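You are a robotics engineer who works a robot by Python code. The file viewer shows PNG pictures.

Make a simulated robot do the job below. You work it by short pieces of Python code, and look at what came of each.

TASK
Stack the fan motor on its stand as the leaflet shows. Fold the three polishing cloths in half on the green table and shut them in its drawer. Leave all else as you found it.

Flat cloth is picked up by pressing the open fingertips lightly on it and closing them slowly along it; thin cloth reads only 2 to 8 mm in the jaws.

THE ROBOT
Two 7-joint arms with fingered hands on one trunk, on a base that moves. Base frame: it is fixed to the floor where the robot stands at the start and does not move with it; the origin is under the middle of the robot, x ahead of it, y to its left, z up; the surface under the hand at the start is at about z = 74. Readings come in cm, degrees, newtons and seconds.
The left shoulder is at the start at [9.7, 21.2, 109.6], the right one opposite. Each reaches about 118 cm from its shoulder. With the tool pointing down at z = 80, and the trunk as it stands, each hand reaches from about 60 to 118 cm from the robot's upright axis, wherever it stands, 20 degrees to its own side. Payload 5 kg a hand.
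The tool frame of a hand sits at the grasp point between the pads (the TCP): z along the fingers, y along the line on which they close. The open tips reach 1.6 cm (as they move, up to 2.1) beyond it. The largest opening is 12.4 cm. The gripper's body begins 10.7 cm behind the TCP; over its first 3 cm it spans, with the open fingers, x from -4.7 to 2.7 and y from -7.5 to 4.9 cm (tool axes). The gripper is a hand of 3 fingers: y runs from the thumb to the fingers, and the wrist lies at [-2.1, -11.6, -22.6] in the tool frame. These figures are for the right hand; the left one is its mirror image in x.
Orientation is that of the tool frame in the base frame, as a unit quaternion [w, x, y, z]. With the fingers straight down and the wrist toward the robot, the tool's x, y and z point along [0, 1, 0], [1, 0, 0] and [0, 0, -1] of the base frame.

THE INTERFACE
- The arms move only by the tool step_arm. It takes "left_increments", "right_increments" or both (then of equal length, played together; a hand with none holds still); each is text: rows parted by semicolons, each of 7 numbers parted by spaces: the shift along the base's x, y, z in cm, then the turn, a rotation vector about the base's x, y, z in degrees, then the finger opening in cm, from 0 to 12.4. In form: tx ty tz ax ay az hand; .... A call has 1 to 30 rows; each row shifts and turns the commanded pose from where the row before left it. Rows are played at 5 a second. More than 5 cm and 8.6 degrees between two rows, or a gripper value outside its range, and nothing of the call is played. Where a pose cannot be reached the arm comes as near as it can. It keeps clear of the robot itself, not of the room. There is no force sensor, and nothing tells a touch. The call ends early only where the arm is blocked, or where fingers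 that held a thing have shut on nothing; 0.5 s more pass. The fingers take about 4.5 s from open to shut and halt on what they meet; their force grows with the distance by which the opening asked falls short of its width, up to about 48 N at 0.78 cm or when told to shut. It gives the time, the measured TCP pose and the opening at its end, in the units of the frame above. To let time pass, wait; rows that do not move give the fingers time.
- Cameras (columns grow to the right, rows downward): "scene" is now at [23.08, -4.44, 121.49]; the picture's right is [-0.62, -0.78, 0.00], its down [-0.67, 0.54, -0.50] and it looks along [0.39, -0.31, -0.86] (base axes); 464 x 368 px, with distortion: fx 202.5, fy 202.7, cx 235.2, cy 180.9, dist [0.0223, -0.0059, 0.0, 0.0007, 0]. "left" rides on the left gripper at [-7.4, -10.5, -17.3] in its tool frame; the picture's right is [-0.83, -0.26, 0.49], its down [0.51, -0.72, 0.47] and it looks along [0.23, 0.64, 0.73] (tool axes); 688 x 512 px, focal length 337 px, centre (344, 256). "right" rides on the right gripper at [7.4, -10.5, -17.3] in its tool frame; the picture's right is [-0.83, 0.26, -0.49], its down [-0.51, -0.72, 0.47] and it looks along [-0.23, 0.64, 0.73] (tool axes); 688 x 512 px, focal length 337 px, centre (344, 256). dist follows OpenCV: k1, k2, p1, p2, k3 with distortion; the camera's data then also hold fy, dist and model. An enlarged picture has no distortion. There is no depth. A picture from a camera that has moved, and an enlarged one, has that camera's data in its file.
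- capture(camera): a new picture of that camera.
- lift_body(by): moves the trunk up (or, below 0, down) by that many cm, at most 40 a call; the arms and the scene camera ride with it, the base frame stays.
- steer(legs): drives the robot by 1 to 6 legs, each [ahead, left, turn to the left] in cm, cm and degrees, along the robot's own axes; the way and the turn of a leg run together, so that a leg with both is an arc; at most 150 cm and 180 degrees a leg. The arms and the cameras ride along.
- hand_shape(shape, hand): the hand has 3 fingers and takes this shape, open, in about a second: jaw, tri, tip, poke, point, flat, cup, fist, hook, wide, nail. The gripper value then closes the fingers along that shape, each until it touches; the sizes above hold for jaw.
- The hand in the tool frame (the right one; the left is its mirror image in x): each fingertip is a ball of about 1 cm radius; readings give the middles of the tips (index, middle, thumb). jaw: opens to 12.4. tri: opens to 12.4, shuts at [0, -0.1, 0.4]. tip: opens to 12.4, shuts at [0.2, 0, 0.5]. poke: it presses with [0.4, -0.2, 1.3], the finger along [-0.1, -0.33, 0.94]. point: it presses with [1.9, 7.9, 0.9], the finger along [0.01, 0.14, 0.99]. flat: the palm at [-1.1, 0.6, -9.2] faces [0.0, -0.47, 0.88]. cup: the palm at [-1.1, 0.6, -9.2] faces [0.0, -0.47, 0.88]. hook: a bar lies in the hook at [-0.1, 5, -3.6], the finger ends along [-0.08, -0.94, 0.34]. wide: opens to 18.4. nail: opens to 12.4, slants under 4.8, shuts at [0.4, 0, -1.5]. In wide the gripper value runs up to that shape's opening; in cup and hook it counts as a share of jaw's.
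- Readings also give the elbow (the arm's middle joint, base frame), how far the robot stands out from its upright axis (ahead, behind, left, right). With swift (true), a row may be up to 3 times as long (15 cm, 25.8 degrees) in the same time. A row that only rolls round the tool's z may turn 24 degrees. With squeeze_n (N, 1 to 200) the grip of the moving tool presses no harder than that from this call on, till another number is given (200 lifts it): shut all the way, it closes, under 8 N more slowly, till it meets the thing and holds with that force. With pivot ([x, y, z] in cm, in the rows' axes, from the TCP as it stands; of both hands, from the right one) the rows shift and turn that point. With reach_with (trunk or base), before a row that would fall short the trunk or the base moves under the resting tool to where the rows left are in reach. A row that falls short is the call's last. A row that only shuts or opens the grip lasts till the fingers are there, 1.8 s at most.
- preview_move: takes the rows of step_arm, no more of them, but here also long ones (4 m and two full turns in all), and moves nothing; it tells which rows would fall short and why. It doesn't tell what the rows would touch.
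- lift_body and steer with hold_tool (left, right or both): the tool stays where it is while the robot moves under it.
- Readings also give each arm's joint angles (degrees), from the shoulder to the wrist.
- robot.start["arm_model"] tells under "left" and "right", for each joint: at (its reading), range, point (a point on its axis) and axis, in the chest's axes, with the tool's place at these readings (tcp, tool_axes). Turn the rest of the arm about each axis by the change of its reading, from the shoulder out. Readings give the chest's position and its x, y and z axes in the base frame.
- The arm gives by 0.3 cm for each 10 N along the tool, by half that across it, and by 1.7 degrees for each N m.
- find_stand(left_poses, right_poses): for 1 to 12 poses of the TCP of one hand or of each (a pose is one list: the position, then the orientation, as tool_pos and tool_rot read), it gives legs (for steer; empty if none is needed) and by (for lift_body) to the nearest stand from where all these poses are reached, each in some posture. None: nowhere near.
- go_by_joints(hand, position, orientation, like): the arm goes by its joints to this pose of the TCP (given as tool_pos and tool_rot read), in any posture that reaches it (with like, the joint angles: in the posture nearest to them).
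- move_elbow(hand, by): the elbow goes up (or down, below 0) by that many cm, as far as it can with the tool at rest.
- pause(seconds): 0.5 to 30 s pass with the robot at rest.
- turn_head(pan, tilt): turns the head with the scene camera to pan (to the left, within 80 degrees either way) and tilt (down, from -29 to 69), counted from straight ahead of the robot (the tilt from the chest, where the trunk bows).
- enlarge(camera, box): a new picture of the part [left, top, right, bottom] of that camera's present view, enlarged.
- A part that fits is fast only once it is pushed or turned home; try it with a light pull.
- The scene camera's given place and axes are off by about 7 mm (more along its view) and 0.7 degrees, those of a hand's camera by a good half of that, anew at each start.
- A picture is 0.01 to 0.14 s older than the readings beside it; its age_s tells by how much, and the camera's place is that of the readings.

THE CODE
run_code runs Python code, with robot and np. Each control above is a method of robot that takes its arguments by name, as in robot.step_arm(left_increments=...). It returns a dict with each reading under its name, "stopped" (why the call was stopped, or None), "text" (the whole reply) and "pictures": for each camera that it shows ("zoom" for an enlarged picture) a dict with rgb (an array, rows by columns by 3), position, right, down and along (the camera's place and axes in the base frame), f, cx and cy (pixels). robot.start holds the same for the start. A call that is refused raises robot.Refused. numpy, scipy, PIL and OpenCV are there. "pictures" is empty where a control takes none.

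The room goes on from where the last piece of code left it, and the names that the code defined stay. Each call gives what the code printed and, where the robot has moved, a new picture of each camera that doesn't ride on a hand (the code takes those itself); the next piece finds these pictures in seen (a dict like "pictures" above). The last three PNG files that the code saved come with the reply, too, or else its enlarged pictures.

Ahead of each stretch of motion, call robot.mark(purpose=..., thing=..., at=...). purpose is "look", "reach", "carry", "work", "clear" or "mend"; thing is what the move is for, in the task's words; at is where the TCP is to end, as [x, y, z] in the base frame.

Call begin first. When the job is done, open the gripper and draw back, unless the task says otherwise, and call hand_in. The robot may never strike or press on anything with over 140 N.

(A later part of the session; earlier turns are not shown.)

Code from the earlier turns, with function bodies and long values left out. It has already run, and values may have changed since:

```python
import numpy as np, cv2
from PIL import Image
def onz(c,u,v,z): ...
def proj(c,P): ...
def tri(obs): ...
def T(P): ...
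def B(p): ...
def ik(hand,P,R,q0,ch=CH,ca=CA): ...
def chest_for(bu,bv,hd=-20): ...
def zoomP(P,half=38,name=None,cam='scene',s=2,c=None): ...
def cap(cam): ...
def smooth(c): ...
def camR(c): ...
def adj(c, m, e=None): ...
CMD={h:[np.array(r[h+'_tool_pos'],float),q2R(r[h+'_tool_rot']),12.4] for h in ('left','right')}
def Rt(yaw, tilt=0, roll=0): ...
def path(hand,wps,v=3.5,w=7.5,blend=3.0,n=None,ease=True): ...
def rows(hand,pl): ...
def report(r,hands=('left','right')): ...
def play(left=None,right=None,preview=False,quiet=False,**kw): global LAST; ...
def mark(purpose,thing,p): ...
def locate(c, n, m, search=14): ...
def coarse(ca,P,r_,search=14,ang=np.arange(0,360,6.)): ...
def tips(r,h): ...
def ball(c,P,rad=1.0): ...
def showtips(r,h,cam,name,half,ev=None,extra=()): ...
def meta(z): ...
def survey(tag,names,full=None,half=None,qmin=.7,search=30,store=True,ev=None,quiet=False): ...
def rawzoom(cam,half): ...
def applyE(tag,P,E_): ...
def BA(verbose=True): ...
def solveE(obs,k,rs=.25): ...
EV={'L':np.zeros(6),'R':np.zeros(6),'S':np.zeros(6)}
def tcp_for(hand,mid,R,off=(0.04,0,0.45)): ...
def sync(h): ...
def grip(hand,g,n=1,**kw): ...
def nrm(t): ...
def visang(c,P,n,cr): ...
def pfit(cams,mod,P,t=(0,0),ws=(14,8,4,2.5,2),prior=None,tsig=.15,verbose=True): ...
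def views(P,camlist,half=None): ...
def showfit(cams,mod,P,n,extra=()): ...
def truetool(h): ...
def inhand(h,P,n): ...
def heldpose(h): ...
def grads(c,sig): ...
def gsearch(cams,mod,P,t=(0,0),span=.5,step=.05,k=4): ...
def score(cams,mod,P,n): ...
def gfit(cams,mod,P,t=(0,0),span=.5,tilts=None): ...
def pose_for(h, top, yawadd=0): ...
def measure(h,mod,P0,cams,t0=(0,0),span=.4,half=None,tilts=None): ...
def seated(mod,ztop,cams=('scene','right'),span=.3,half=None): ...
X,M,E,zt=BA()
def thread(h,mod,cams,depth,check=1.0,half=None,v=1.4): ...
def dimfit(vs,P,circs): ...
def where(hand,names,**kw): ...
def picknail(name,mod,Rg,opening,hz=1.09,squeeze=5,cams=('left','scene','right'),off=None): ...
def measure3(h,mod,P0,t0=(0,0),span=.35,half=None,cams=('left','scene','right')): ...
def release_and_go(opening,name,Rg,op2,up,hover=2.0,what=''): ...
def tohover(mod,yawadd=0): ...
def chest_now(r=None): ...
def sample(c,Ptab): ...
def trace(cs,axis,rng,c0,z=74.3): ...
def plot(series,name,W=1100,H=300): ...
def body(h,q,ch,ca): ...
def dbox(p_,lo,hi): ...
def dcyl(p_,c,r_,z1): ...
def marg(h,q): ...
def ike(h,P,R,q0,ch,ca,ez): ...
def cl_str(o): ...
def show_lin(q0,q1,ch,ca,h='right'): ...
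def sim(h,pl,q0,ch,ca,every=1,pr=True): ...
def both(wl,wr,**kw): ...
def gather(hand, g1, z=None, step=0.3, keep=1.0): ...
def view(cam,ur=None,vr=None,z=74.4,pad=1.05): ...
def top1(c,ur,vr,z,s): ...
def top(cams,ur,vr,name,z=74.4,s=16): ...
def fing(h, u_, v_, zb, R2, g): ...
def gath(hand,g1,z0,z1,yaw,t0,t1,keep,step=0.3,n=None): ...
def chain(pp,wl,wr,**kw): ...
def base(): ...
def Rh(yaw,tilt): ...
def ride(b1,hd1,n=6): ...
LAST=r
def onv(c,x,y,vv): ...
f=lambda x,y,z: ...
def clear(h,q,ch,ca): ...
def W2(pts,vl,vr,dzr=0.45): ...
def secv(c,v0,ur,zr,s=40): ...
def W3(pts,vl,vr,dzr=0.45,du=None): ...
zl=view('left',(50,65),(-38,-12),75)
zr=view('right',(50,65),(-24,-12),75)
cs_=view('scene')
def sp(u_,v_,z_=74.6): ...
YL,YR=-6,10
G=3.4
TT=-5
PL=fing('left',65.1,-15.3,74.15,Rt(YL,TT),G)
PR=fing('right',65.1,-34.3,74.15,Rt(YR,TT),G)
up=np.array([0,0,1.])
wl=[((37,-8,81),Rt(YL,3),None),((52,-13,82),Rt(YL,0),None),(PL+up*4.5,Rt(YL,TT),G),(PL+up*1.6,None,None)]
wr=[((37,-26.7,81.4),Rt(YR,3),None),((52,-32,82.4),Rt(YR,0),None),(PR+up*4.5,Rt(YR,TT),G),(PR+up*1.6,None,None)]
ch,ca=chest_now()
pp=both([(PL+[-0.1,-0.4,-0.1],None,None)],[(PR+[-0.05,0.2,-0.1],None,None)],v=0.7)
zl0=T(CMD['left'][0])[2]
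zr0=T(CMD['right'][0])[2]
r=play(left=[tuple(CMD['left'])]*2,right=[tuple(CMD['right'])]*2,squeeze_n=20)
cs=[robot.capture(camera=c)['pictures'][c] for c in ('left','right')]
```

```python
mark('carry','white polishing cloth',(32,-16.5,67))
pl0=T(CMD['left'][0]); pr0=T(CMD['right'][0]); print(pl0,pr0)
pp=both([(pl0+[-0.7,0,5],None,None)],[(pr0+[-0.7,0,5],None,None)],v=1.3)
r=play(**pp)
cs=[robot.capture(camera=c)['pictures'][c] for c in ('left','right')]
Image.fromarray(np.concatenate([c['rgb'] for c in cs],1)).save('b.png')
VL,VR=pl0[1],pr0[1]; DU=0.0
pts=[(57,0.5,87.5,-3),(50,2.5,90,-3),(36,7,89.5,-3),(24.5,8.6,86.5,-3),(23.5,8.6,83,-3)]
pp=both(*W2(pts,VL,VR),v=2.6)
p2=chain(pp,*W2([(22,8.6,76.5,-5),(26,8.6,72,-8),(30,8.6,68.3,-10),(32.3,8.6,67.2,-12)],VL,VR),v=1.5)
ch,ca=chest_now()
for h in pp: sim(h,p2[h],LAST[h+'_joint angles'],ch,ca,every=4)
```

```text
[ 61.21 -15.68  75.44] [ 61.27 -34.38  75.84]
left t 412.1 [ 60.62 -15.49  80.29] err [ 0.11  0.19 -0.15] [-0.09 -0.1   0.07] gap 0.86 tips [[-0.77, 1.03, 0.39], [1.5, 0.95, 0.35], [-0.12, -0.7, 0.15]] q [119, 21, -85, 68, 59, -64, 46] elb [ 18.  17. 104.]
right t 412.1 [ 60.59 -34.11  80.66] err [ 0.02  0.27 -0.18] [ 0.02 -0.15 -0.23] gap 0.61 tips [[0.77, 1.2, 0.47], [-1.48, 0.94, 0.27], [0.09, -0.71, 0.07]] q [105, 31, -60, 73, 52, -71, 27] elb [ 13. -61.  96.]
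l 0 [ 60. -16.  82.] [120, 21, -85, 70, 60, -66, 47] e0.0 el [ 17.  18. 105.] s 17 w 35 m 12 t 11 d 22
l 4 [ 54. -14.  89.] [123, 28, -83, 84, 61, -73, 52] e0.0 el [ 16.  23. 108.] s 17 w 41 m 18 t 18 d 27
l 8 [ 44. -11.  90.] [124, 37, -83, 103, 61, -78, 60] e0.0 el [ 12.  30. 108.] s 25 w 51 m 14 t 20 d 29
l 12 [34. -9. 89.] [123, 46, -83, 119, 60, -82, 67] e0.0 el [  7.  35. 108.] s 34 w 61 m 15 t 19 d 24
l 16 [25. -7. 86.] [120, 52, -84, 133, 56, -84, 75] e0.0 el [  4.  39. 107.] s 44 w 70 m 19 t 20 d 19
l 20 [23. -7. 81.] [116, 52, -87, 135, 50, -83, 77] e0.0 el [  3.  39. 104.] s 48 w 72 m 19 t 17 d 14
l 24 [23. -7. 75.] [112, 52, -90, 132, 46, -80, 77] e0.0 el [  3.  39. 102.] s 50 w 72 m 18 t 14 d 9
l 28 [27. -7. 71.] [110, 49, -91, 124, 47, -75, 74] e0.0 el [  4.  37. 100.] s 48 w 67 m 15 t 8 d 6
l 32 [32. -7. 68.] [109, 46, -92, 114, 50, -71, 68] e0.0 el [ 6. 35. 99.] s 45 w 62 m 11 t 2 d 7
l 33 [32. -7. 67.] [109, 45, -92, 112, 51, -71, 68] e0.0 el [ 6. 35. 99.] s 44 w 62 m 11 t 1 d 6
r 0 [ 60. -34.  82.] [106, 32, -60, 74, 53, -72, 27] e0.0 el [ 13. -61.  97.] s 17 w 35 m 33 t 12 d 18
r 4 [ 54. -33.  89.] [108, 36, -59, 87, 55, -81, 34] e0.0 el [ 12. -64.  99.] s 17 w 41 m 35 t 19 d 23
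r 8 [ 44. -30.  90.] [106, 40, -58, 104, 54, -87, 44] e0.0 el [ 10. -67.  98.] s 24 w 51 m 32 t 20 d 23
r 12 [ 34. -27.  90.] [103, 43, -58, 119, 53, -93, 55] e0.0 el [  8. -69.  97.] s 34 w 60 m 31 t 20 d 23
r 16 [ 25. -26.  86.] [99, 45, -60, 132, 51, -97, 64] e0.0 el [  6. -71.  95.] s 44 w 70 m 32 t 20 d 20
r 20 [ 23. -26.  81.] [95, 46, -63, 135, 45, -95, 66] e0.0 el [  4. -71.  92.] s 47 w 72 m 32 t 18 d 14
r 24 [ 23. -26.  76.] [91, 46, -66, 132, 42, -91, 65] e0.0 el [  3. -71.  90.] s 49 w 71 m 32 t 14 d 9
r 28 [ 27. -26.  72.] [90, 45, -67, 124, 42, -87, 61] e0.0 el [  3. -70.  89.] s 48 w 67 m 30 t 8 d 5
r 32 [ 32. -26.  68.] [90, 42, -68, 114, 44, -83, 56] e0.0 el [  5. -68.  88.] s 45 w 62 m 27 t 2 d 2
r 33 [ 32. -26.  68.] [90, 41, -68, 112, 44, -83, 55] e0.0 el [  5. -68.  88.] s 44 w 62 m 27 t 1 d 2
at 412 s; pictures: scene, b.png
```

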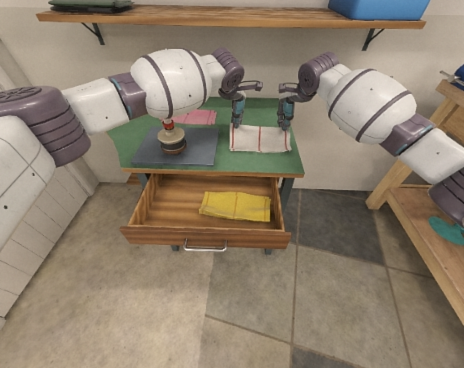

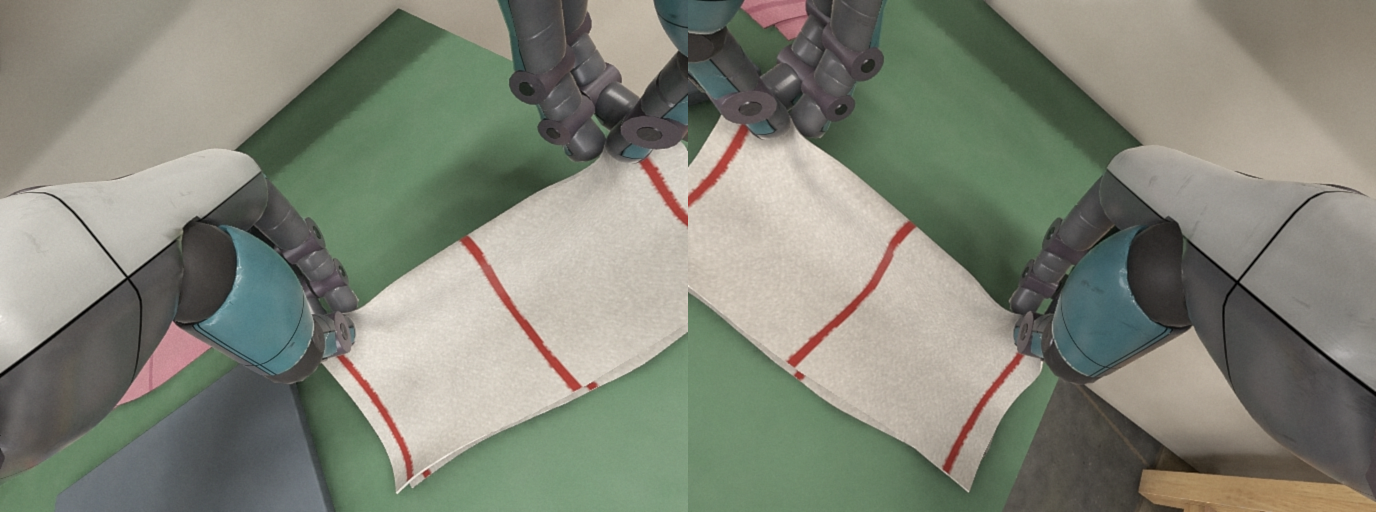

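```python
pts=[(57,0.5,87.5,-3),(50,2.0,90,-3),(36,7,89.5,-3),(26,8.6,86.5,-3),(24.5,8.6,81,-3)]
pp=both(*W2(pts,VL,VR),v=2.6)
r=play(**pp,preview=True)
if 'every row is in reach' in r['text']:
    r=play(**pp)
    cs=[robot.capture(camera=c)['pictures'][c] for c in ('left','right')]
    Image.fromarray(np.concatenate([c['rgb'] for c in cs],1)).save('a.png')
    z=adj(zoomP(B((24,-16,73)),58,'b.png',cam='scene'),M['S'],EV['S']); cl=view('left'); cr=view('right')
```

```text
19 every row is in reach
left fingertips at the last pose, as now bent (base frame): [[21.4, -16.2, 80.4], [22.3, -14.1, 80.5], [20.1, -14.8, 80.8]]
right fingertips at the last pose, as now bent (base frame): [[15.5, -31.7, 80.7], [15.0, -34.0, 80.9], [13.6, -32.2, 81.2]]
left t 417.3 [24.65 -7.02 80.91] err [ 0.15  0.06 -0.09] [-0.09 -0.1   0.07] gap 0.86 tips [[-0.77, 1.03, 0.39], [1.5, 0.95, 0.35], [-0.12, -0.7, 0.15]] q [115, 52, -86, 133, 49, -82, 76] elb [  3.  39. 104.]
right t 417.3 [ 24.49 -25.52  81.3 ] err [-0.01  0.26 -0.15] [ 0.06 -0.31 -0.23] gap 0.54 tips [[0.77, 1.03, 0.51], [-1.63, 0.88, 0.25], [-0.03, -0.7, 0.11]] q [95, 46, -63, 133, 44, -94, 65] elb [  4. -71.  93.]
at 418 s; pictures: scene, a.png, b.png
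```

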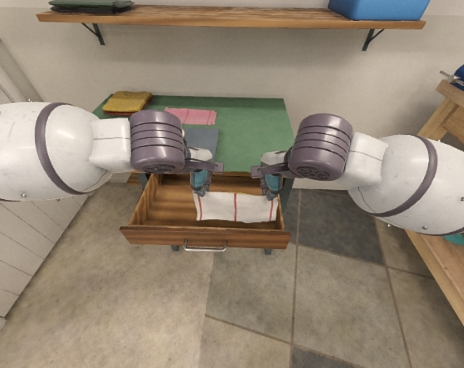

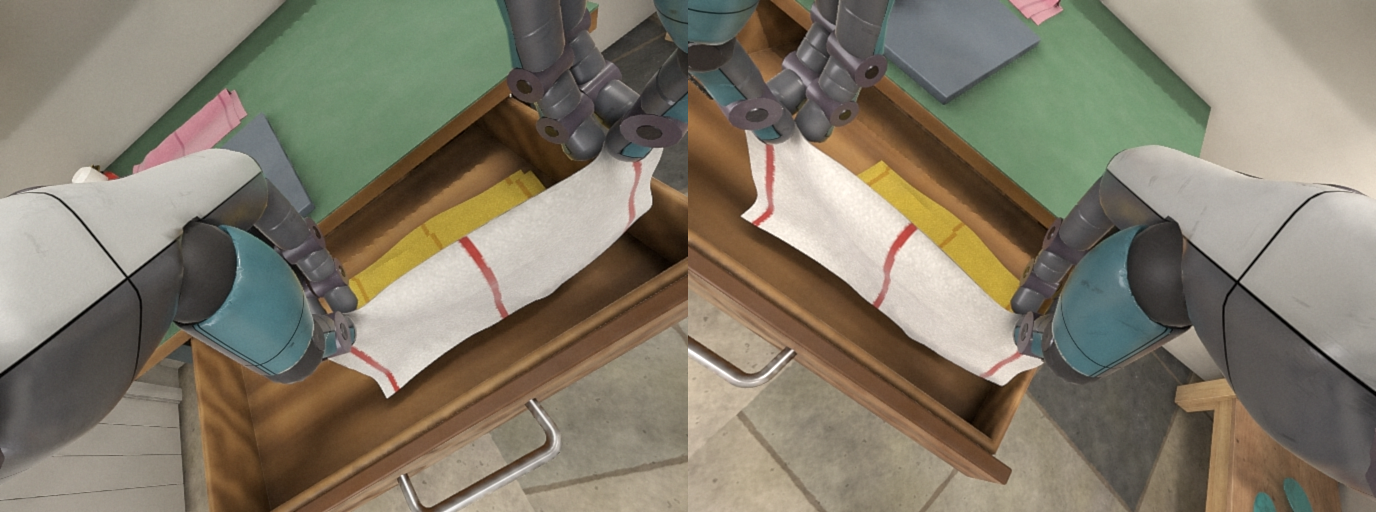

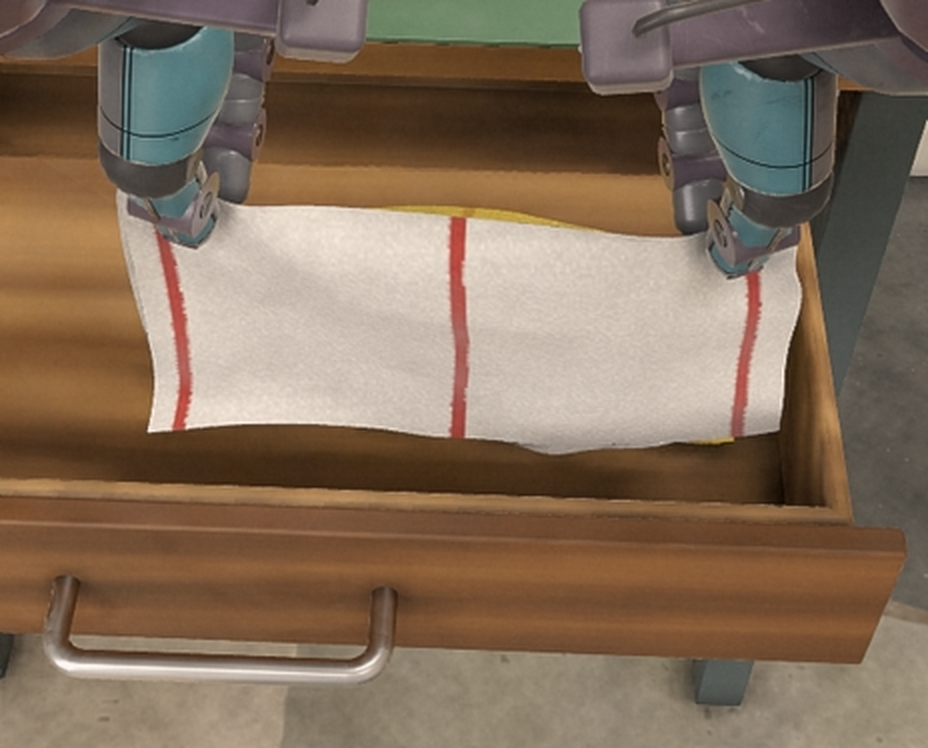

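```python
for nm,ob in dict(lc=[(z,147/2,432/2),(cl,388,398),(cr,741-688,216)],ls=[(z,179/2,431/2),(cl,397,391),(cr,755-688,226)],mid=[(z,457/2,437/2),(cl,505,317),(cr,877-688,306)],rs=[(z,737/2,436/2),(cl,631,224),(cr,984-688,377)],rc=[(z,779/2,431/2),(cl,652,205),(cr,1001-688,386)]).items():
    P,e=tri(ob); print(nm,T(P),e)
```

```text
lc [22.15 -4.48 70.06] [0.06, 0.09, 0.03]
ls [22.2  -5.63 70.1 ] [0.03, 0.06, 0.06]
mid [ 22.92 -16.35  69.4 ] [0.02, 0.06, 0.04]
rs [ 23.14 -27.23  70.45] [0.28, 0.36, 0.15]
rc [ 23.18 -28.79  71.01] [0.38, 0.48, 0.17]
at 418 s; pictures: none, as the robot has not moved
```

```python
pp=both(*W2([(23.0,8.7,76.5,-3),(23.3,8.7,74.6,-4),(27,8.7,70.9,-7),(30,8.7,68.3,-10),(31.3,8.7,67.5,-12)],VL,VR),v=1.4,blend=1)
ch,ca=chest_now()
for h in pp: sim(h,pp[h],LAST[h+'_joint angles'],ch,ca,pr=False)
r=play(**pp)
top(['scene','left','right'],(18,42),(-33,0),'a.png',z=65,s=14)
cs=[robot.capture(camera=c)['pictures'][c] for c in ('left','right')]
Image.fromarray(np.concatenate([c['rgb'] for c in cs],1)).save('b.png')
```

```text
left {'shelf': (45.1, 'wrist'), 'wall': (62.5, 'hand'), 'motor': (11.2, 'hand'), 'table': (2.4, 'hand'), 'drawer': (5.1, 'thumb')} [109.  46. -91. 114.  50. -72.  68.] e0.0
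right {'shelf': (44.8, 'wrist'), 'wall': (62.5, 'hand'), 'motor': (27.2, 'hand'), 'table': (2.5, 'hand'), 'drawer': (2.2, 'hand')} [ 90.  41. -68. 114.  44. -83.  56.] e0.0
left t 420.9 [31.46 -6.95 67.4 ] err [ 0.16  0.04 -0.1 ] [-0.25 -0.19 -0.11] gap 0.86 tips [[-0.77, 1.03, 0.39], [1.5, 0.95, 0.35], [-0.12, -0.7, 0.15]] q [109, 46, -92, 114, 50, -71, 68] elb [ 6. 35. 99.]
right t 420.9 [ 31.3  -25.43  67.8 ] err [ 0.    0.25 -0.15] [ 0.01 -0.02 -0.04] gap 0.4 tips [[0.9, 1.13, 0.54], [-1.57, 1.04, 0.29], [0.01, -0.72, 0.17]] q [90, 41, -68, 114, 44, -83, 57] elb [  5. -68.  88.]
at 421 s; pictures: scene, a.png, b.png
```

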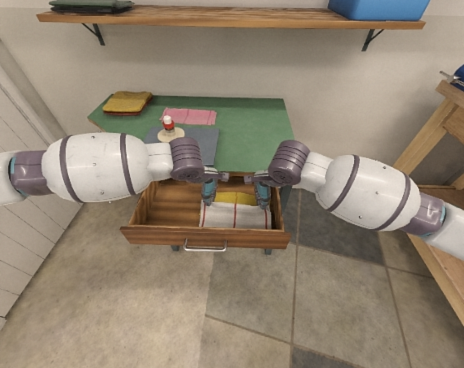

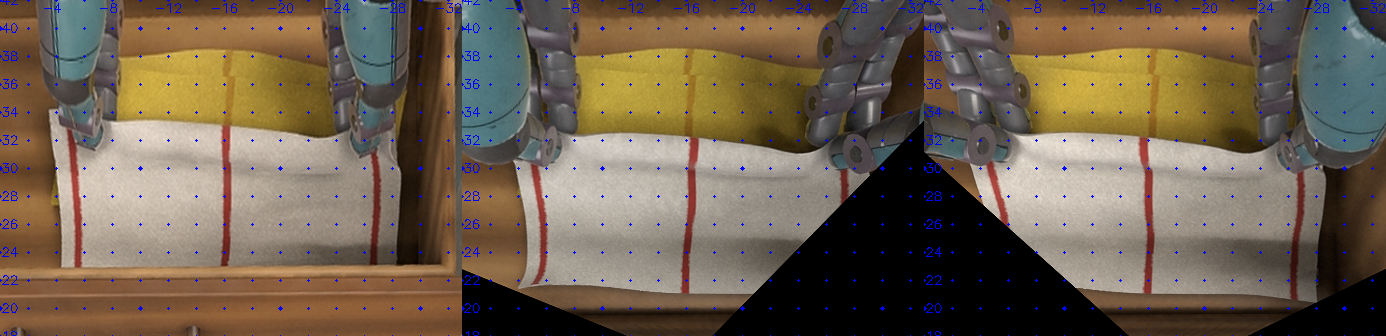

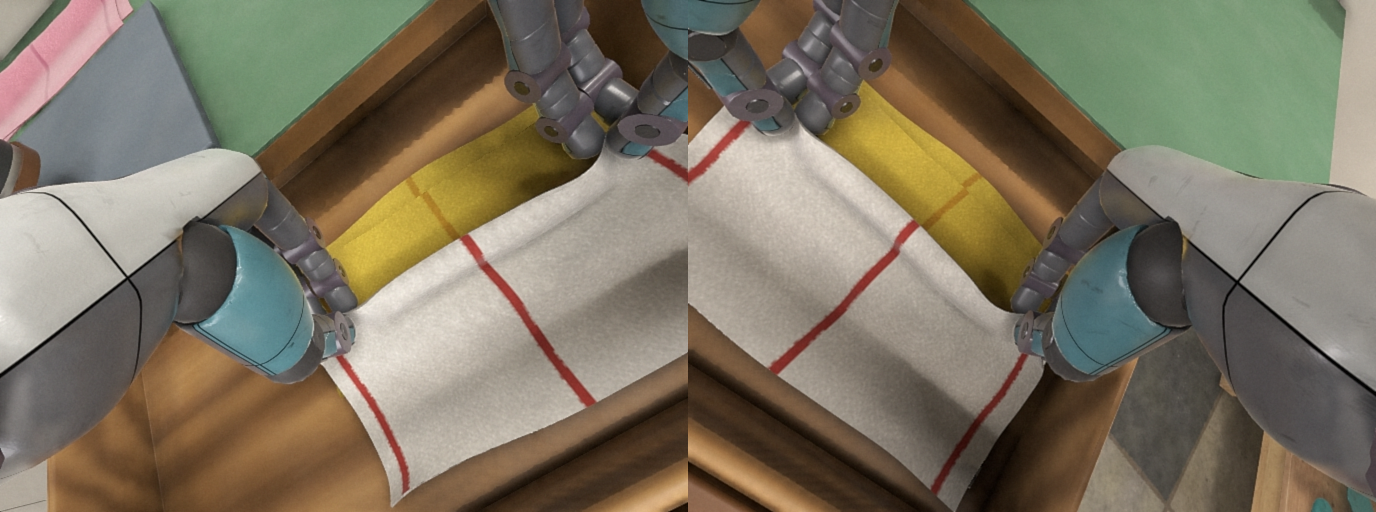

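```python
mark('clear','white polishing cloth',(31,-14,90))
pp=both(*W3([(31.3,8.7,68.1,-10,3.4)],VL,VR),n=7,ease=False)
pp=chain(pp,[((31.3,-7,72.5),Rt(-6,-6),3.6),((31,-5.5,82),Rt(-8,2),3.8),((31,-4.1,90),Rt(-9,8),3.8)],[((31.3,-25.7,73),Rt(10,-6),3.6),((31,-24.4,82.4),Rt(9,2),3.8),((31,-23.2,90.4),Rt(9,8),3.8)],v=2.6,blend=2)
ch,ca=chest_now()
for h in pp: sim(h,pp[h],LAST[h+'_joint angles'],ch,ca,pr=False)
r=play(**pp,preview=True)
if 'every row is in reach' in r['text']:
    r=play(**pp)
    top(['scene','left','right'],(18,42),(-33,0),'a.png',z=65,s=14)
    cs=[robot.capture(camera=c)['pictures'][c] for c in ('left','right')]
    Image.fromarray(np.concatenate([c['rgb'] for c in cs],1)).save('b.png')
    zoomP(B((29,-16,65)),45,'c.png',cam='scene')
    print({k:v for k,v in LAST.items() if 'out' in k or 'ahead' in k})
```

```text
left {'shelf': (38.3, 'hand'), 'wall': (62.6, 'hand'), 'motor': (11.3, 'hand'), 'table': (2.4, 'hand'), 'drawer': (6.9, 'hand')} [121.  56. -83. 131.  49. -75.  68.] e0.0
right {'shelf': (38.2, 'hand'), 'wall': (62.6, 'hand'), 'motor': (27.2, 'hand'), 'table': (2.5, 'hand'), 'drawer': (2.3, 'hand')} [102.  42. -61. 129.  41. -94.  64.] e0.0
17 every row is in reach
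left fingertips at the last pose, as now bent (base frame): [[28.5, -15.6, 89.6], [29.5, -13.6, 89.7], [27.2, -14.1, 89.7]]
right fingertips at the last pose, as now bent (base frame): [[22.6, -31.5, 89.9], [22.0, -33.9, 90.1], [20.6, -32.0, 89.9]]
left t 424.7 [31.17 -4.02 89.89] err [ 0.17  0.08 -0.11] [-0.   -0.13 -0.16] gap 3.67 tips [[-0.83, 2.76, 0.47], [1.57, 2.86, 0.52], [-0.01, -2.91, 0.45]] q [121, 57, -83, 130, 49, -75, 68] elb [  1.  42. 108.]
right t 424.7 [ 30.95 -22.99  90.17] err [-0.05  0.21 -0.23] [-0.26 -0.14 -0.08] gap 3.71 tips [[0.89, 2.85, 0.5], [-1.57, 2.82, 0.53], [0.02, -3.0, 0.38]] q [102, 41, -61, 130, 40, -94, 64] elb [  8. -68.  95.]
{"left joints allow a turn about the tool's z of": [230.0, -100.0], "right joints allow a turn about the tool's z of": [90.0, -240.0], 'stands out': [76.0, 30.0, 67.0, 59.0]}
at 425 s; pictures: scene, a.png, b.png, c.png
```

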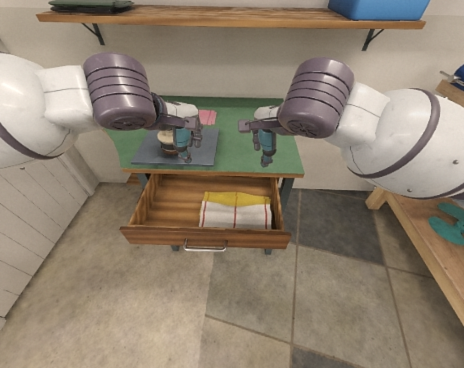

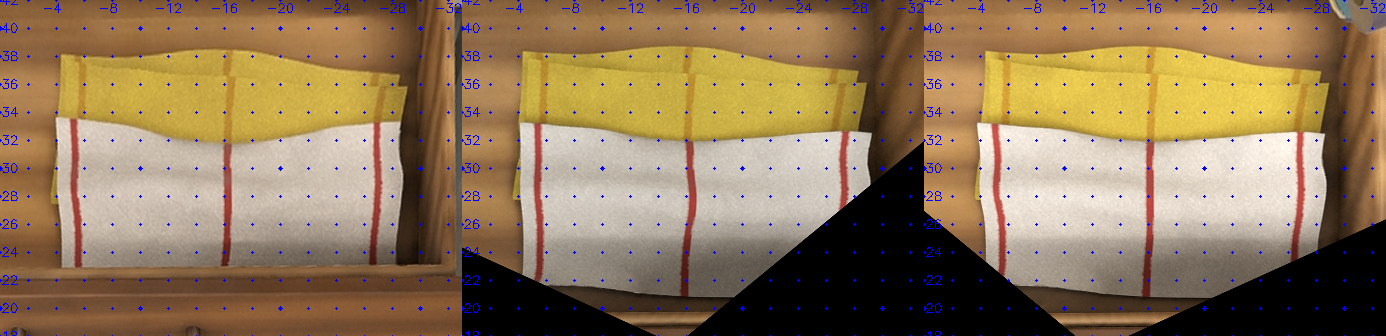

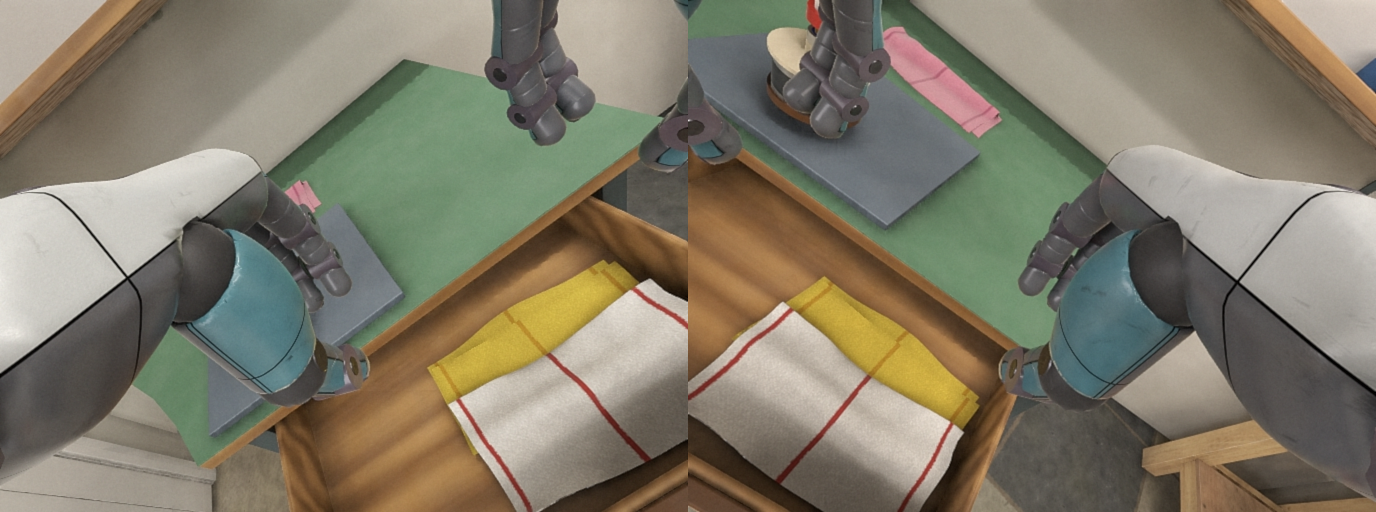

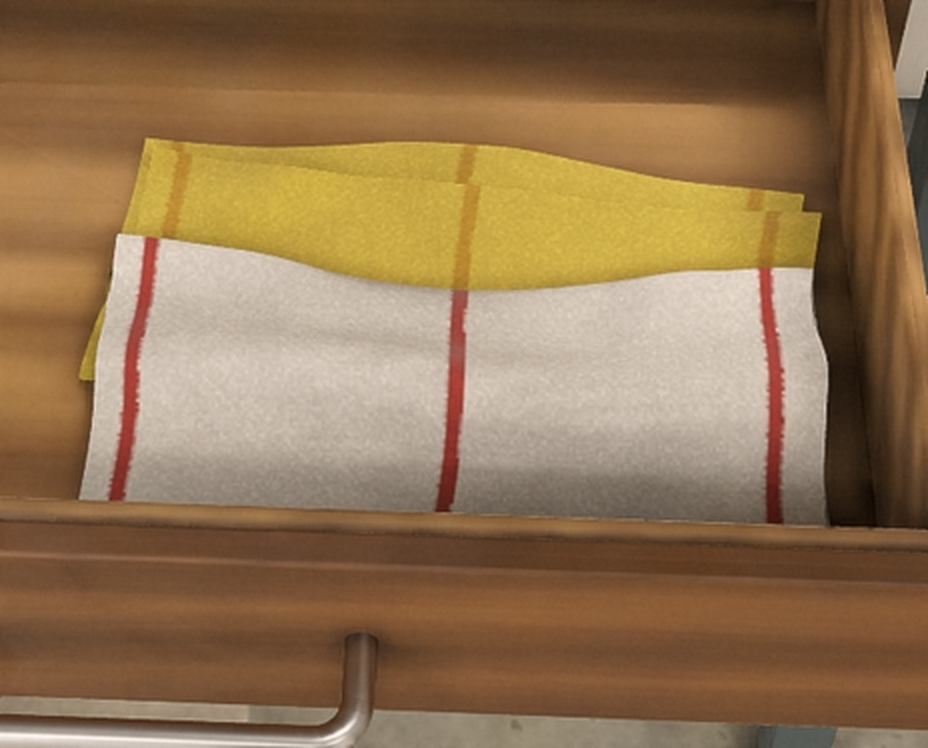

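```python
base()
c=view('scene'); print([T(onz(c,*p_,0)).round(0).tolist() for p_ in ((95,185),(50,255),(0,328))])
ride((-28.5,3),0.5)
ch,ca=chest_for(-28.5,3,0.5-20); ch[2]=LAST['chest position'][2]
for h,P_,y_ in (('left',(80.5,17.6,75.6),-9),('right',(80.5,-1.5,76),9)):
    for t_ in (-5,3):
        q,e=ik(h,B(P_),Rt(y_,t_),np.array(LAST[h+'_joint angles'],float),ch,ca); print(h,t_,q.round(),round(e,2),cl_str(clear(h,q,ch,ca)))
```

```text
base [-37.12 -17.93   0.  ] 0.6999999999999993 [-29.35 -18.06 110.6 ]
[[96.0, 100.0, -0.0], [38.0, 97.0, 0.0], [1.0, 97.0, 0.0]]
[-37. -18.] [31. -4. 90.] s 38 w 65 m 16 t 21 d 23 || [ 31. -23.  90.] s 38 w 65 m 29 t 22 d 23
[-35. -14.] [33.  0. 90.] s 36 w 63 m 13 t 21 d 23 || [ 33. -19.  90.] s 36 w 64 m 26 t 21 d 24
[-34. -10.] [35.  4. 90.] s 35 w 62 m 10 t 20 d 24 || [ 35. -14.  90.] s 35 w 62 m 22 t 21 d 24
[-32.  -5.] [37.  9. 90.] s 33 w 60 m 9 t 20 d 23 || [ 36. -10.  90.] s 33 w 60 m 18 t 20 d 23
[-30.  -1.] [38. 13. 90.] s 31 w 58 m 9 t 20 d 23 || [38. -6. 90.] s 32 w 58 m 14 t 20 d 21
[-28.   3.] [40. 17. 90.] s 30 w 56 m 10 t 20 d 23 || [40. -2. 90.] s 30 w 57 m 10 t 20 d 20
left -5 [115.  10. -73.  28.  68. -56.   8.] 0.01 s 6 w 14 m 12 t 5 d 24
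left 3 [114.  18. -78.  43.  64. -49.  20.] 0.0 s 8 w 15 m 14 t 5 d 24
right -5 [113.   2. -57.  24.  50. -59.  11.] 0.01 s 6 w 14 m 12 t 6 d 22
right 3 [109.  10. -62.  42.  46. -55.  22.] 0.0 s 8 w 15 m 13 t 6 d 19
at 425 s; pictures: none, as the robot has not moved
```

```python
mark('reach','pink polishing cloth',(80,17.6,75.6))
r=robot.steer(legs=[[9.6,20.8,0]]); LAST=r; sync('left'); sync('right'); print(r['stopped']); base(); report(r)
top(['scene'],(64,90),(-10,26),'a.png',z=74.6,s=22)
zl=view('left',(68,85),(-6,22),75); zr=view('right',(68,85),(-6,22),75)
Image.fromarray(np.concatenate([zl['rgb'],zr['rgb']],1)).save('b.png')
```

```text
None
base [-28.34   2.47   0.  ] 1.3000000000000007 [-20.26   2.7  110.61]
left t 427.5 [40.13 17.26 89.86] err [0. 0. 0.] [0. 0. 0.] gap 3.67 tips [[-0.83, 2.76, 0.47], [1.57, 2.86, 0.52], [-0.01, -2.91, 0.45]] q [121, 57, -83, 130, 49, -75, 68] elb [  9.  62. 108.]
right t 427.5 [40.1  -1.72 90.21] err [0. 0. 0.] [0. 0. 0.] gap 3.71 tips [[0.89, 2.85, 0.5], [-1.57, 2.82, 0.53], [0.02, -3.0, 0.38]] q [102, 41, -61, 130, 40, -94, 64] elb [ 18. -47.  95.]
at 427 s; pictures: scene, a.png, b.png
```

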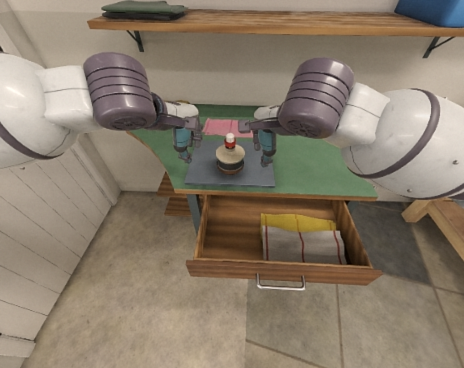

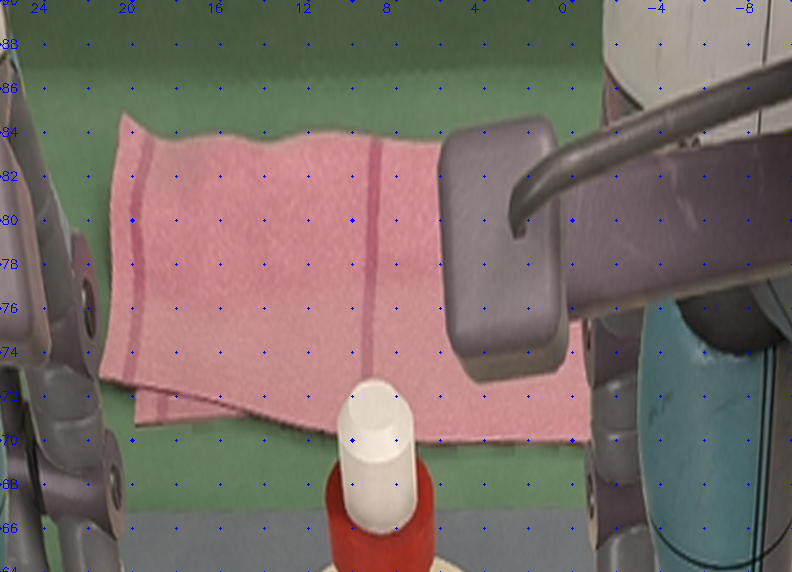

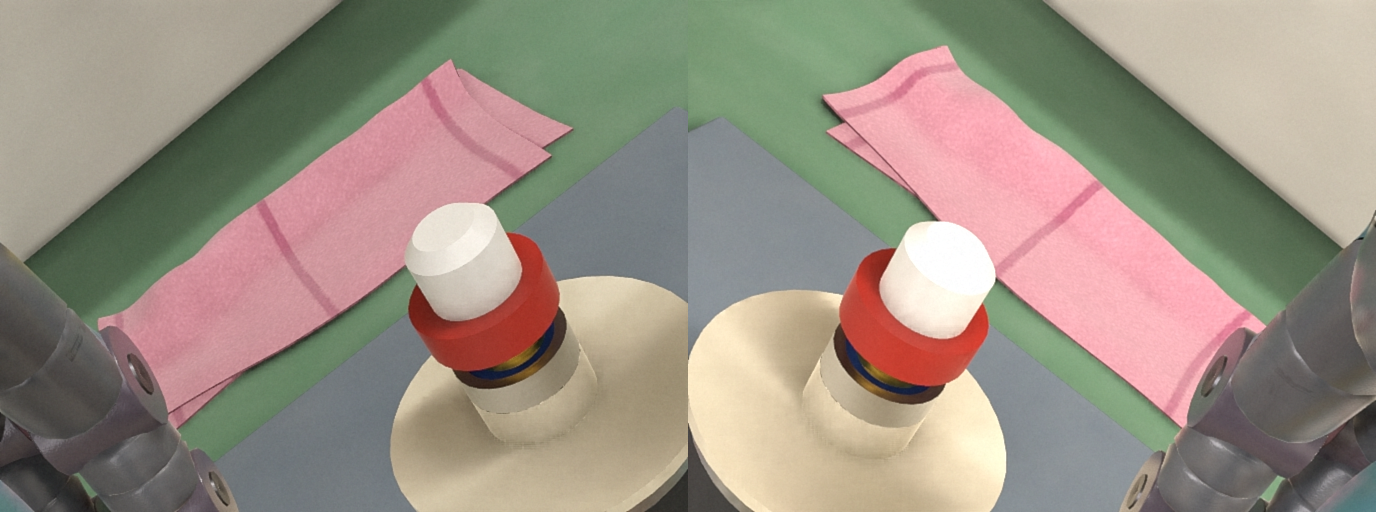

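```python
YL,YR=-8,10
G=3.8; TT=-4
PL=fing('left',83.0,17.4,74.15,Rt(YL,TT),G); PR=fing('right',83.0,-0.6,74.15,Rt(YR,TT),G); print(PL,PR)
wl=[((54,17.6,89),Rt(YL,6),None),((70,17.5,83.5),Rt(YL,2),None),(PL+up*4.5+[-1,0,0],Rt(YL,TT),G),(PL+up*3.4,None,None)]
wr=[((54,-1.8,89.4),Rt(YR,6),None),((70,-1.0,83.9),Rt(YR,2),None),(PR+up*4.5+[-1,0,0],Rt(YR,TT),G),(PR+up*3.4,None,None)]
pp=both(wl,wr,v=3.0,blend=2.5)
ch,ca=chest_now()
for h in pp: sim(h,pp[h],LAST[h+'_joint angles'],ch,ca,every=3)
r=play(**pp,preview=True)
```

```text
[80.18 17.41 75.71] [80.19 -0.71 76.11]
l 0 [42. 17. 90.] [121, 56, -83, 128, 49, -74, 67] e0.0 el [ 10.  62. 107.] s 28 w 55 m 9 t 20 d 23
l 3 [50. 17. 89.] [121, 51, -83, 115, 52, -70, 60] e0.0 el [ 13.  59. 107.] s 21 w 46 m 8 t 19 d 22
l 6 [58. 18. 88.] [121, 44, -84, 101, 55, -66, 53] e0.0 el [ 17.  56. 107.] s 15 w 38 m 9 t 17 d 22
l 9 [66. 18. 85.] [120, 37, -84, 85, 58, -61, 45] e0.0 el [ 21.  51. 106.] s 12 w 30 m 11 t 15 d 23
l 12 [74. 17. 82.] [119, 27, -84, 63, 65, -58, 32] e0.0 el [ 25.  43. 105.] s 5 w 21 m 14 t 12 d 27
l 15 [80. 17. 79.] [119, 13, -81, 34, 72, -56, 14] e0.0 el [ 28.  32. 104.] s 3 w 15 m 15 t 9 d 27
r 0 [41. -2. 90.] [102, 41, -61, 127, 41, -93, 63] e0.0 el [ 18. -47.  96.] s 28 w 55 m 9 t 20 d 20
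r 3 [50. -2. 90.] [103, 38, -61, 114, 42, -87, 56] e0.0 el [ 20. -45.  96.] s 21 w 46 m 7 t 19 d 19
r 6 [58. -2. 88.] [105, 33, -62, 100, 43, -81, 48] e0.0 el [ 22. -41.  96.] s 15 w 38 m 8 t 18 d 18
r 9 [66. -1. 85.] [106, 27, -62, 84, 44, -75, 41] e0.0 el [ 24. -37.  96.] s 12 w 30 m 11 t 15 d 18
r 12 [74. -1. 82.] [110, 19, -63, 62, 48, -69, 30] e0.0 el [ 27. -30.  98.] s 5 w 21 m 14 t 12 d 19
r 15 [80. -1. 80.] [114, 6, -62, 33, 52, -62, 16] e0.0 el [ 29. -20. 101.] s 2 w 15 m 14 t 9 d 23
16 every row is in reach
left fingertips at the last pose, as now bent (base frame): [[83.4, -13.0, 78.4], [84.6, -10.9, 78.4], [78.7, -9.6, 78.9]]
right fingertips at the last pose, as now bent (base frame): [[78.0, -27.6, 78.9], [77.6, -30.1, 78.9], [72.2, -27.5, 79.4]]
at 427 s; pictures: scene
```

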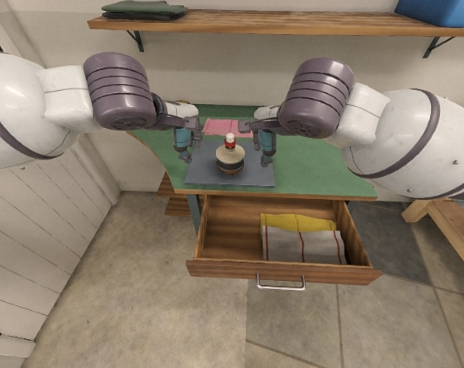

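```python
wl=[((54,17.6,88.5),Rt(YL,7),None),((69,17.5,81.5),Rt(YL,5),None),(PL+up*3.3+[-2,0,0],Rt(YL,1),G),(PL+up*3.0,Rt(YL,0),None)]
wr=[((54,-1.8,88.9),Rt(YR,7),None),((69,-1.0,81.9),Rt(YR,5),None),(PR+up*3.3+[-2,0,0],Rt(YR,1),G),(PR+up*3.0,Rt(YR,0),None)]
pp=both(wl,wr,v=3.0,blend=2.5)
for h in pp: sim(h,pp[h],LAST[h+'_joint angles'],ch,ca,pr=False)
r=play(**pp,preview=True)
if 'every row is in reach' in r['text']:
    r=play(**pp)
    for h in pp: print(h,[T(p_).round(2).tolist() for p_ in tips(LAST,h)])
    top(['scene','left','right'],(66,90),(-8,25),'a.png',z=75.4,s=14)
    cl=view('left'); cr=view('right')
    Image.fromarray(np.concatenate([cl['rgb'],cr['rgb']],1)).save('b.png')
```

```text
left {'shelf': (4.3, 'wrist'), 'wall': (15.3, 'hand'), 'motor': (7.5, 'hand'), 'table': (8.5, 'hand'), 'drawer': (20.3, 'thumb')} [118.  17. -82.  42.  69. -53.  19.] e0.0
right {'shelf': (3.8, 'wrist'), 'wall': (15.2, 'hand'), 'motor': (6.9, 'hand'), 'table': (8.9, 'hand'), 'drawer': (16.1, 'elbow')} [112.  10. -62.  41.  50. -60.  20.] e0.0
16 every row is in reach
left fingertips at the last pose, as now bent (base frame): [[83.4, -13.0, 78.2], [84.6, -11.0, 78.2], [78.7, -9.7, 78.3]]
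right fingertips at the last pose, as now bent (base frame): [[78.1, -27.6, 78.6], [77.6, -30.1, 78.6], [72.2, -27.5, 78.7]]
left t 431.7 [80.12 17.39 78.73] err [-0.06 -0.02  0.02] [-0.22 -0.27 -0.25] gap 3.67 tips [[-0.83, 2.76, 0.47], [1.57, 2.86, 0.52], [-0.01, -2.91, 0.45]] q [117, 17, -81, 42, 68, -52, 19] elb [ 27.  35. 103.]
right t 431.7 [80.27 -0.62 79.16] err [0.09 0.09 0.05] [ 0.08 -0.31  0.02] gap 3.71 tips [[0.89, 2.85, 0.5], [-1.57, 2.82, 0.53], [0.02, -3.0, 0.38]] q [111, 10, -61, 41, 49, -60, 20] elb [ 29. -22.  99.]
left [[82.74, 16.17, 78.28], [83.18, 18.53, 78.22], [77.24, 17.8, 78.27]]
right [[82.93, 0.75, 78.68], [83.33, -1.68, 78.65], [77.32, -1.12, 78.76]]
at 432 s; pictures: scene, a.png, b.png
```

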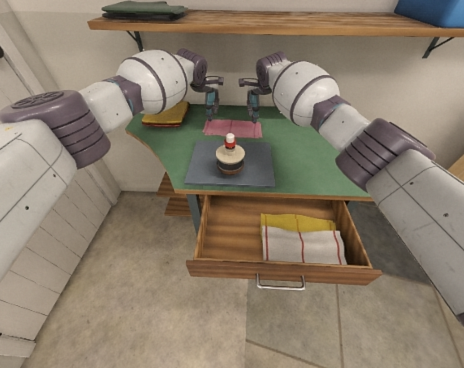

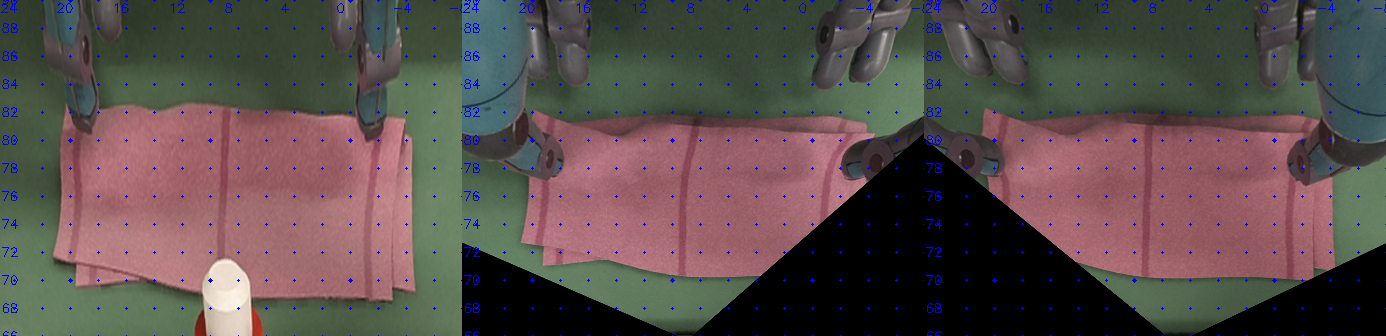

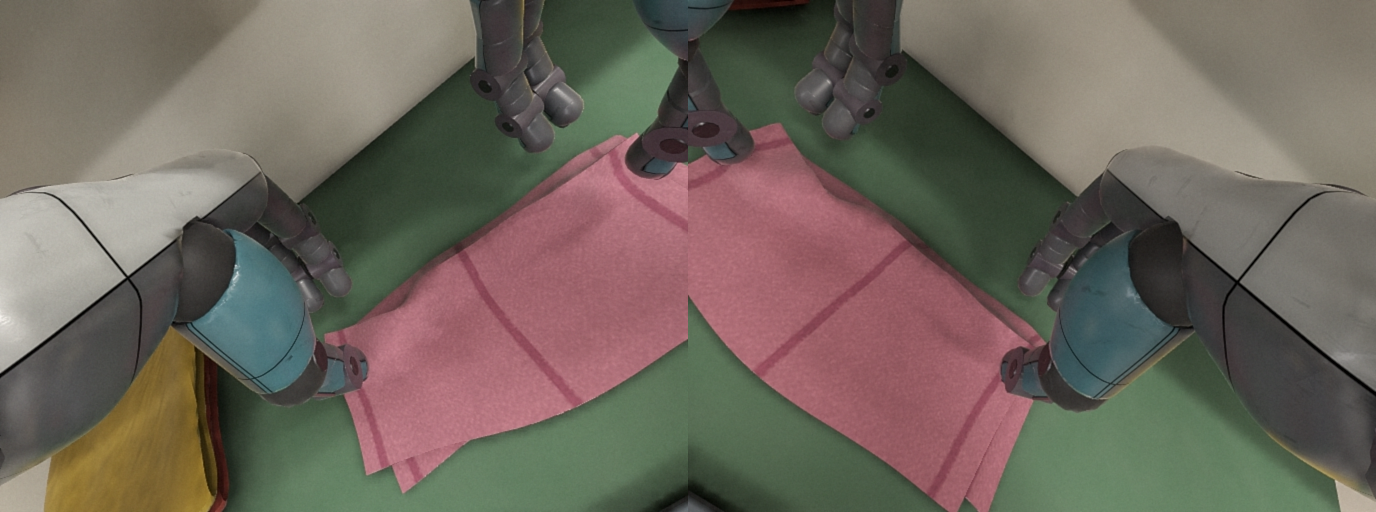

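```python
pp=both([(PL+[0.3,0,1.2],Rt(YL,-3),None),(PL+[0.3,0,-0.15],Rt(YL,TT),None)],[(PR+[0.15,-0.2,1.2],Rt(YR,-3),None),(PR+[0.15,-0.2,-0.1],Rt(YR,TT),None)],v=0.8,blend=0.5)
for h in pp: sim(h,pp[h],LAST[h+'_joint angles'],ch,ca,pr=False)
r=play(**pp)
for h in pp: print(h,[T(p_).round(2).tolist() for p_ in tips(LAST,h)])
cl=view('left'); cr=view('right')
Image.fromarray(np.concatenate([cl['rgb'],cr['rgb']],1)).save('b.png')
```

```text
left {'shelf': (4.4, 'wrist'), 'wall': (14.4, 'hand'), 'motor': (12.7, 'fore'), 'table': (5.3, 'hand'), 'drawer': (24.3, 'fore')} [117.  11. -80.  31.  72. -54.  12.] e0.0
right {'shelf': (4.0, 'wrist'), 'wall': (14.5, 'hand'), 'motor': (12.5, 'fore'), 'table': (5.7, 'hand'), 'drawer': (21.0, 'elbow')} [112.   5. -61.  30.  51. -60.  14.] e0.0
left t 433.2 [80.48 17.45 75.59] err [-0.01  0.03  0.03] [-0.02  0.17 -0.25] gap 3.67 tips [[-0.83, 2.76, 0.47], [1.57, 2.86, 0.52], [-0.01, -2.91, 0.45]] q [116, 11, -79, 30, 72, -54, 11] elb [ 28.  31. 102.]
right t 433.2 [80.37 -0.86 76.17] err [0.04 0.05 0.16] [ 0.34 -0.43  0.09] gap 3.71 tips [[0.83, 2.81, 0.46], [-1.57, 2.82, 0.53], [0.02, -3.0, 0.38]] q [112, 5, -60, 31, 51, -59, 14] elb [ 29. -19. 100.]
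left [[83.05, 16.23, 74.92], [83.49, 18.6, 74.86], [77.57, 17.86, 75.35]]
right [[82.96, 0.44, 75.54], [83.39, -1.92, 75.46], [77.4, -1.37, 75.98]]
at 433 s; pictures: scene, b.png
```

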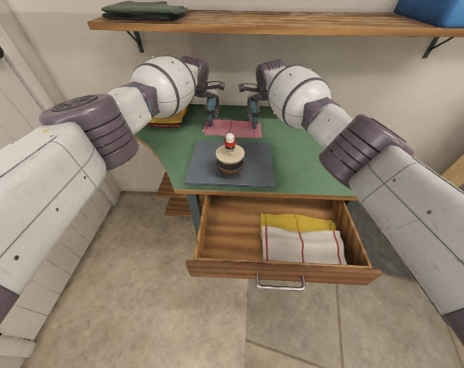

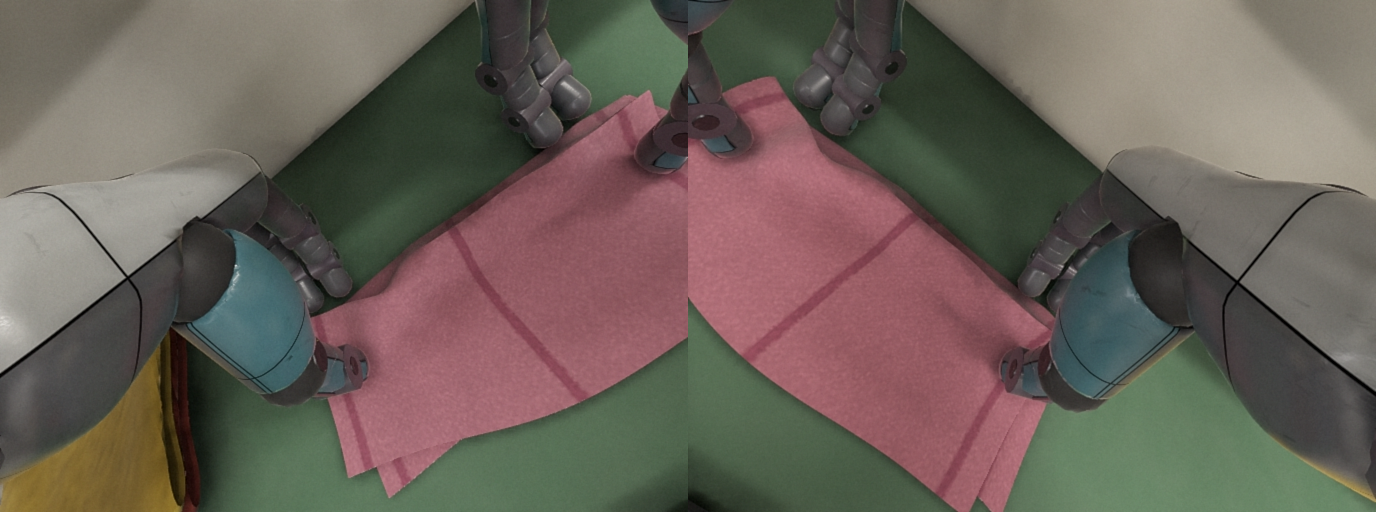

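```python
zl0=T(CMD['left'][0])[2]; zr0=T(CMD['right'][0])[2]
r=play(left=gath('left',0,zl0-0.05,zl0-0.25,YL,TT,-2,0.5),right=gath('right',0,zr0,zr0-0.15,YR,TT,-2,0.5),squeeze_n=6)
r=play(left=[tuple(CMD['left'])]*2,right=[tuple(CMD['right'])]*2,squeeze_n=20)
cs=[robot.capture(camera=c)['pictures'][c] for c in ('left','right')]
Image.fromarray(np.concatenate([c['rgb'] for c in cs],1)).save('b.png')
```

```text
left t 437.0 [79.49 17.5  75.39] err [-0.06 -0.04  0.08] [ 0.11 -0.23  0.  ] gap 0.9 tips [[-0.79, 1.09, 0.38], [1.55, 1.31, 0.32], [-0.01, -0.98, 0.22]] q [117, 16, -84, 40, 71, -52, 19] elb [ 27.  35. 102.]
right t 437.0 [79.51 -1.02 75.96] err [0.11 0.06 0.1 ] [ 0.34 -0.38  0.09] gap 1.44 tips [[0.82, 1.2, 0.41], [-1.55, 1.49, 0.36], [0.11, -1.08, 0.11]] q [110, 10, -63, 40, 51, -59, 20] elb [ 28. -22.  98.]
left t 437.8 [79.47 17.46 75.34] err [-0.07 -0.08  0.03] [ 0.11 -0.23  0.  ] gap 0.79 tips [[-0.64, 1.06, 0.41], [1.57, 0.99, 0.28], [-0.05, -0.81, 0.23]] q [117, 16, -84, 40, 71, -52, 19] elb [ 27.  35. 102.]
right t 437.8 [79.52 -1.   75.96] err [0.12 0.07 0.1 ] [ 0.34 -0.38  0.09] gap 0.9 tips [[0.91, 1.12, 0.45], [-1.51, 1.19, 0.4], [0.07, -0.73, 0.1]] q [110, 10, -63, 40, 51, -59, 20] elb [ 28. -22.  98.]
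at 438 s; pictures: scene, b.png
```

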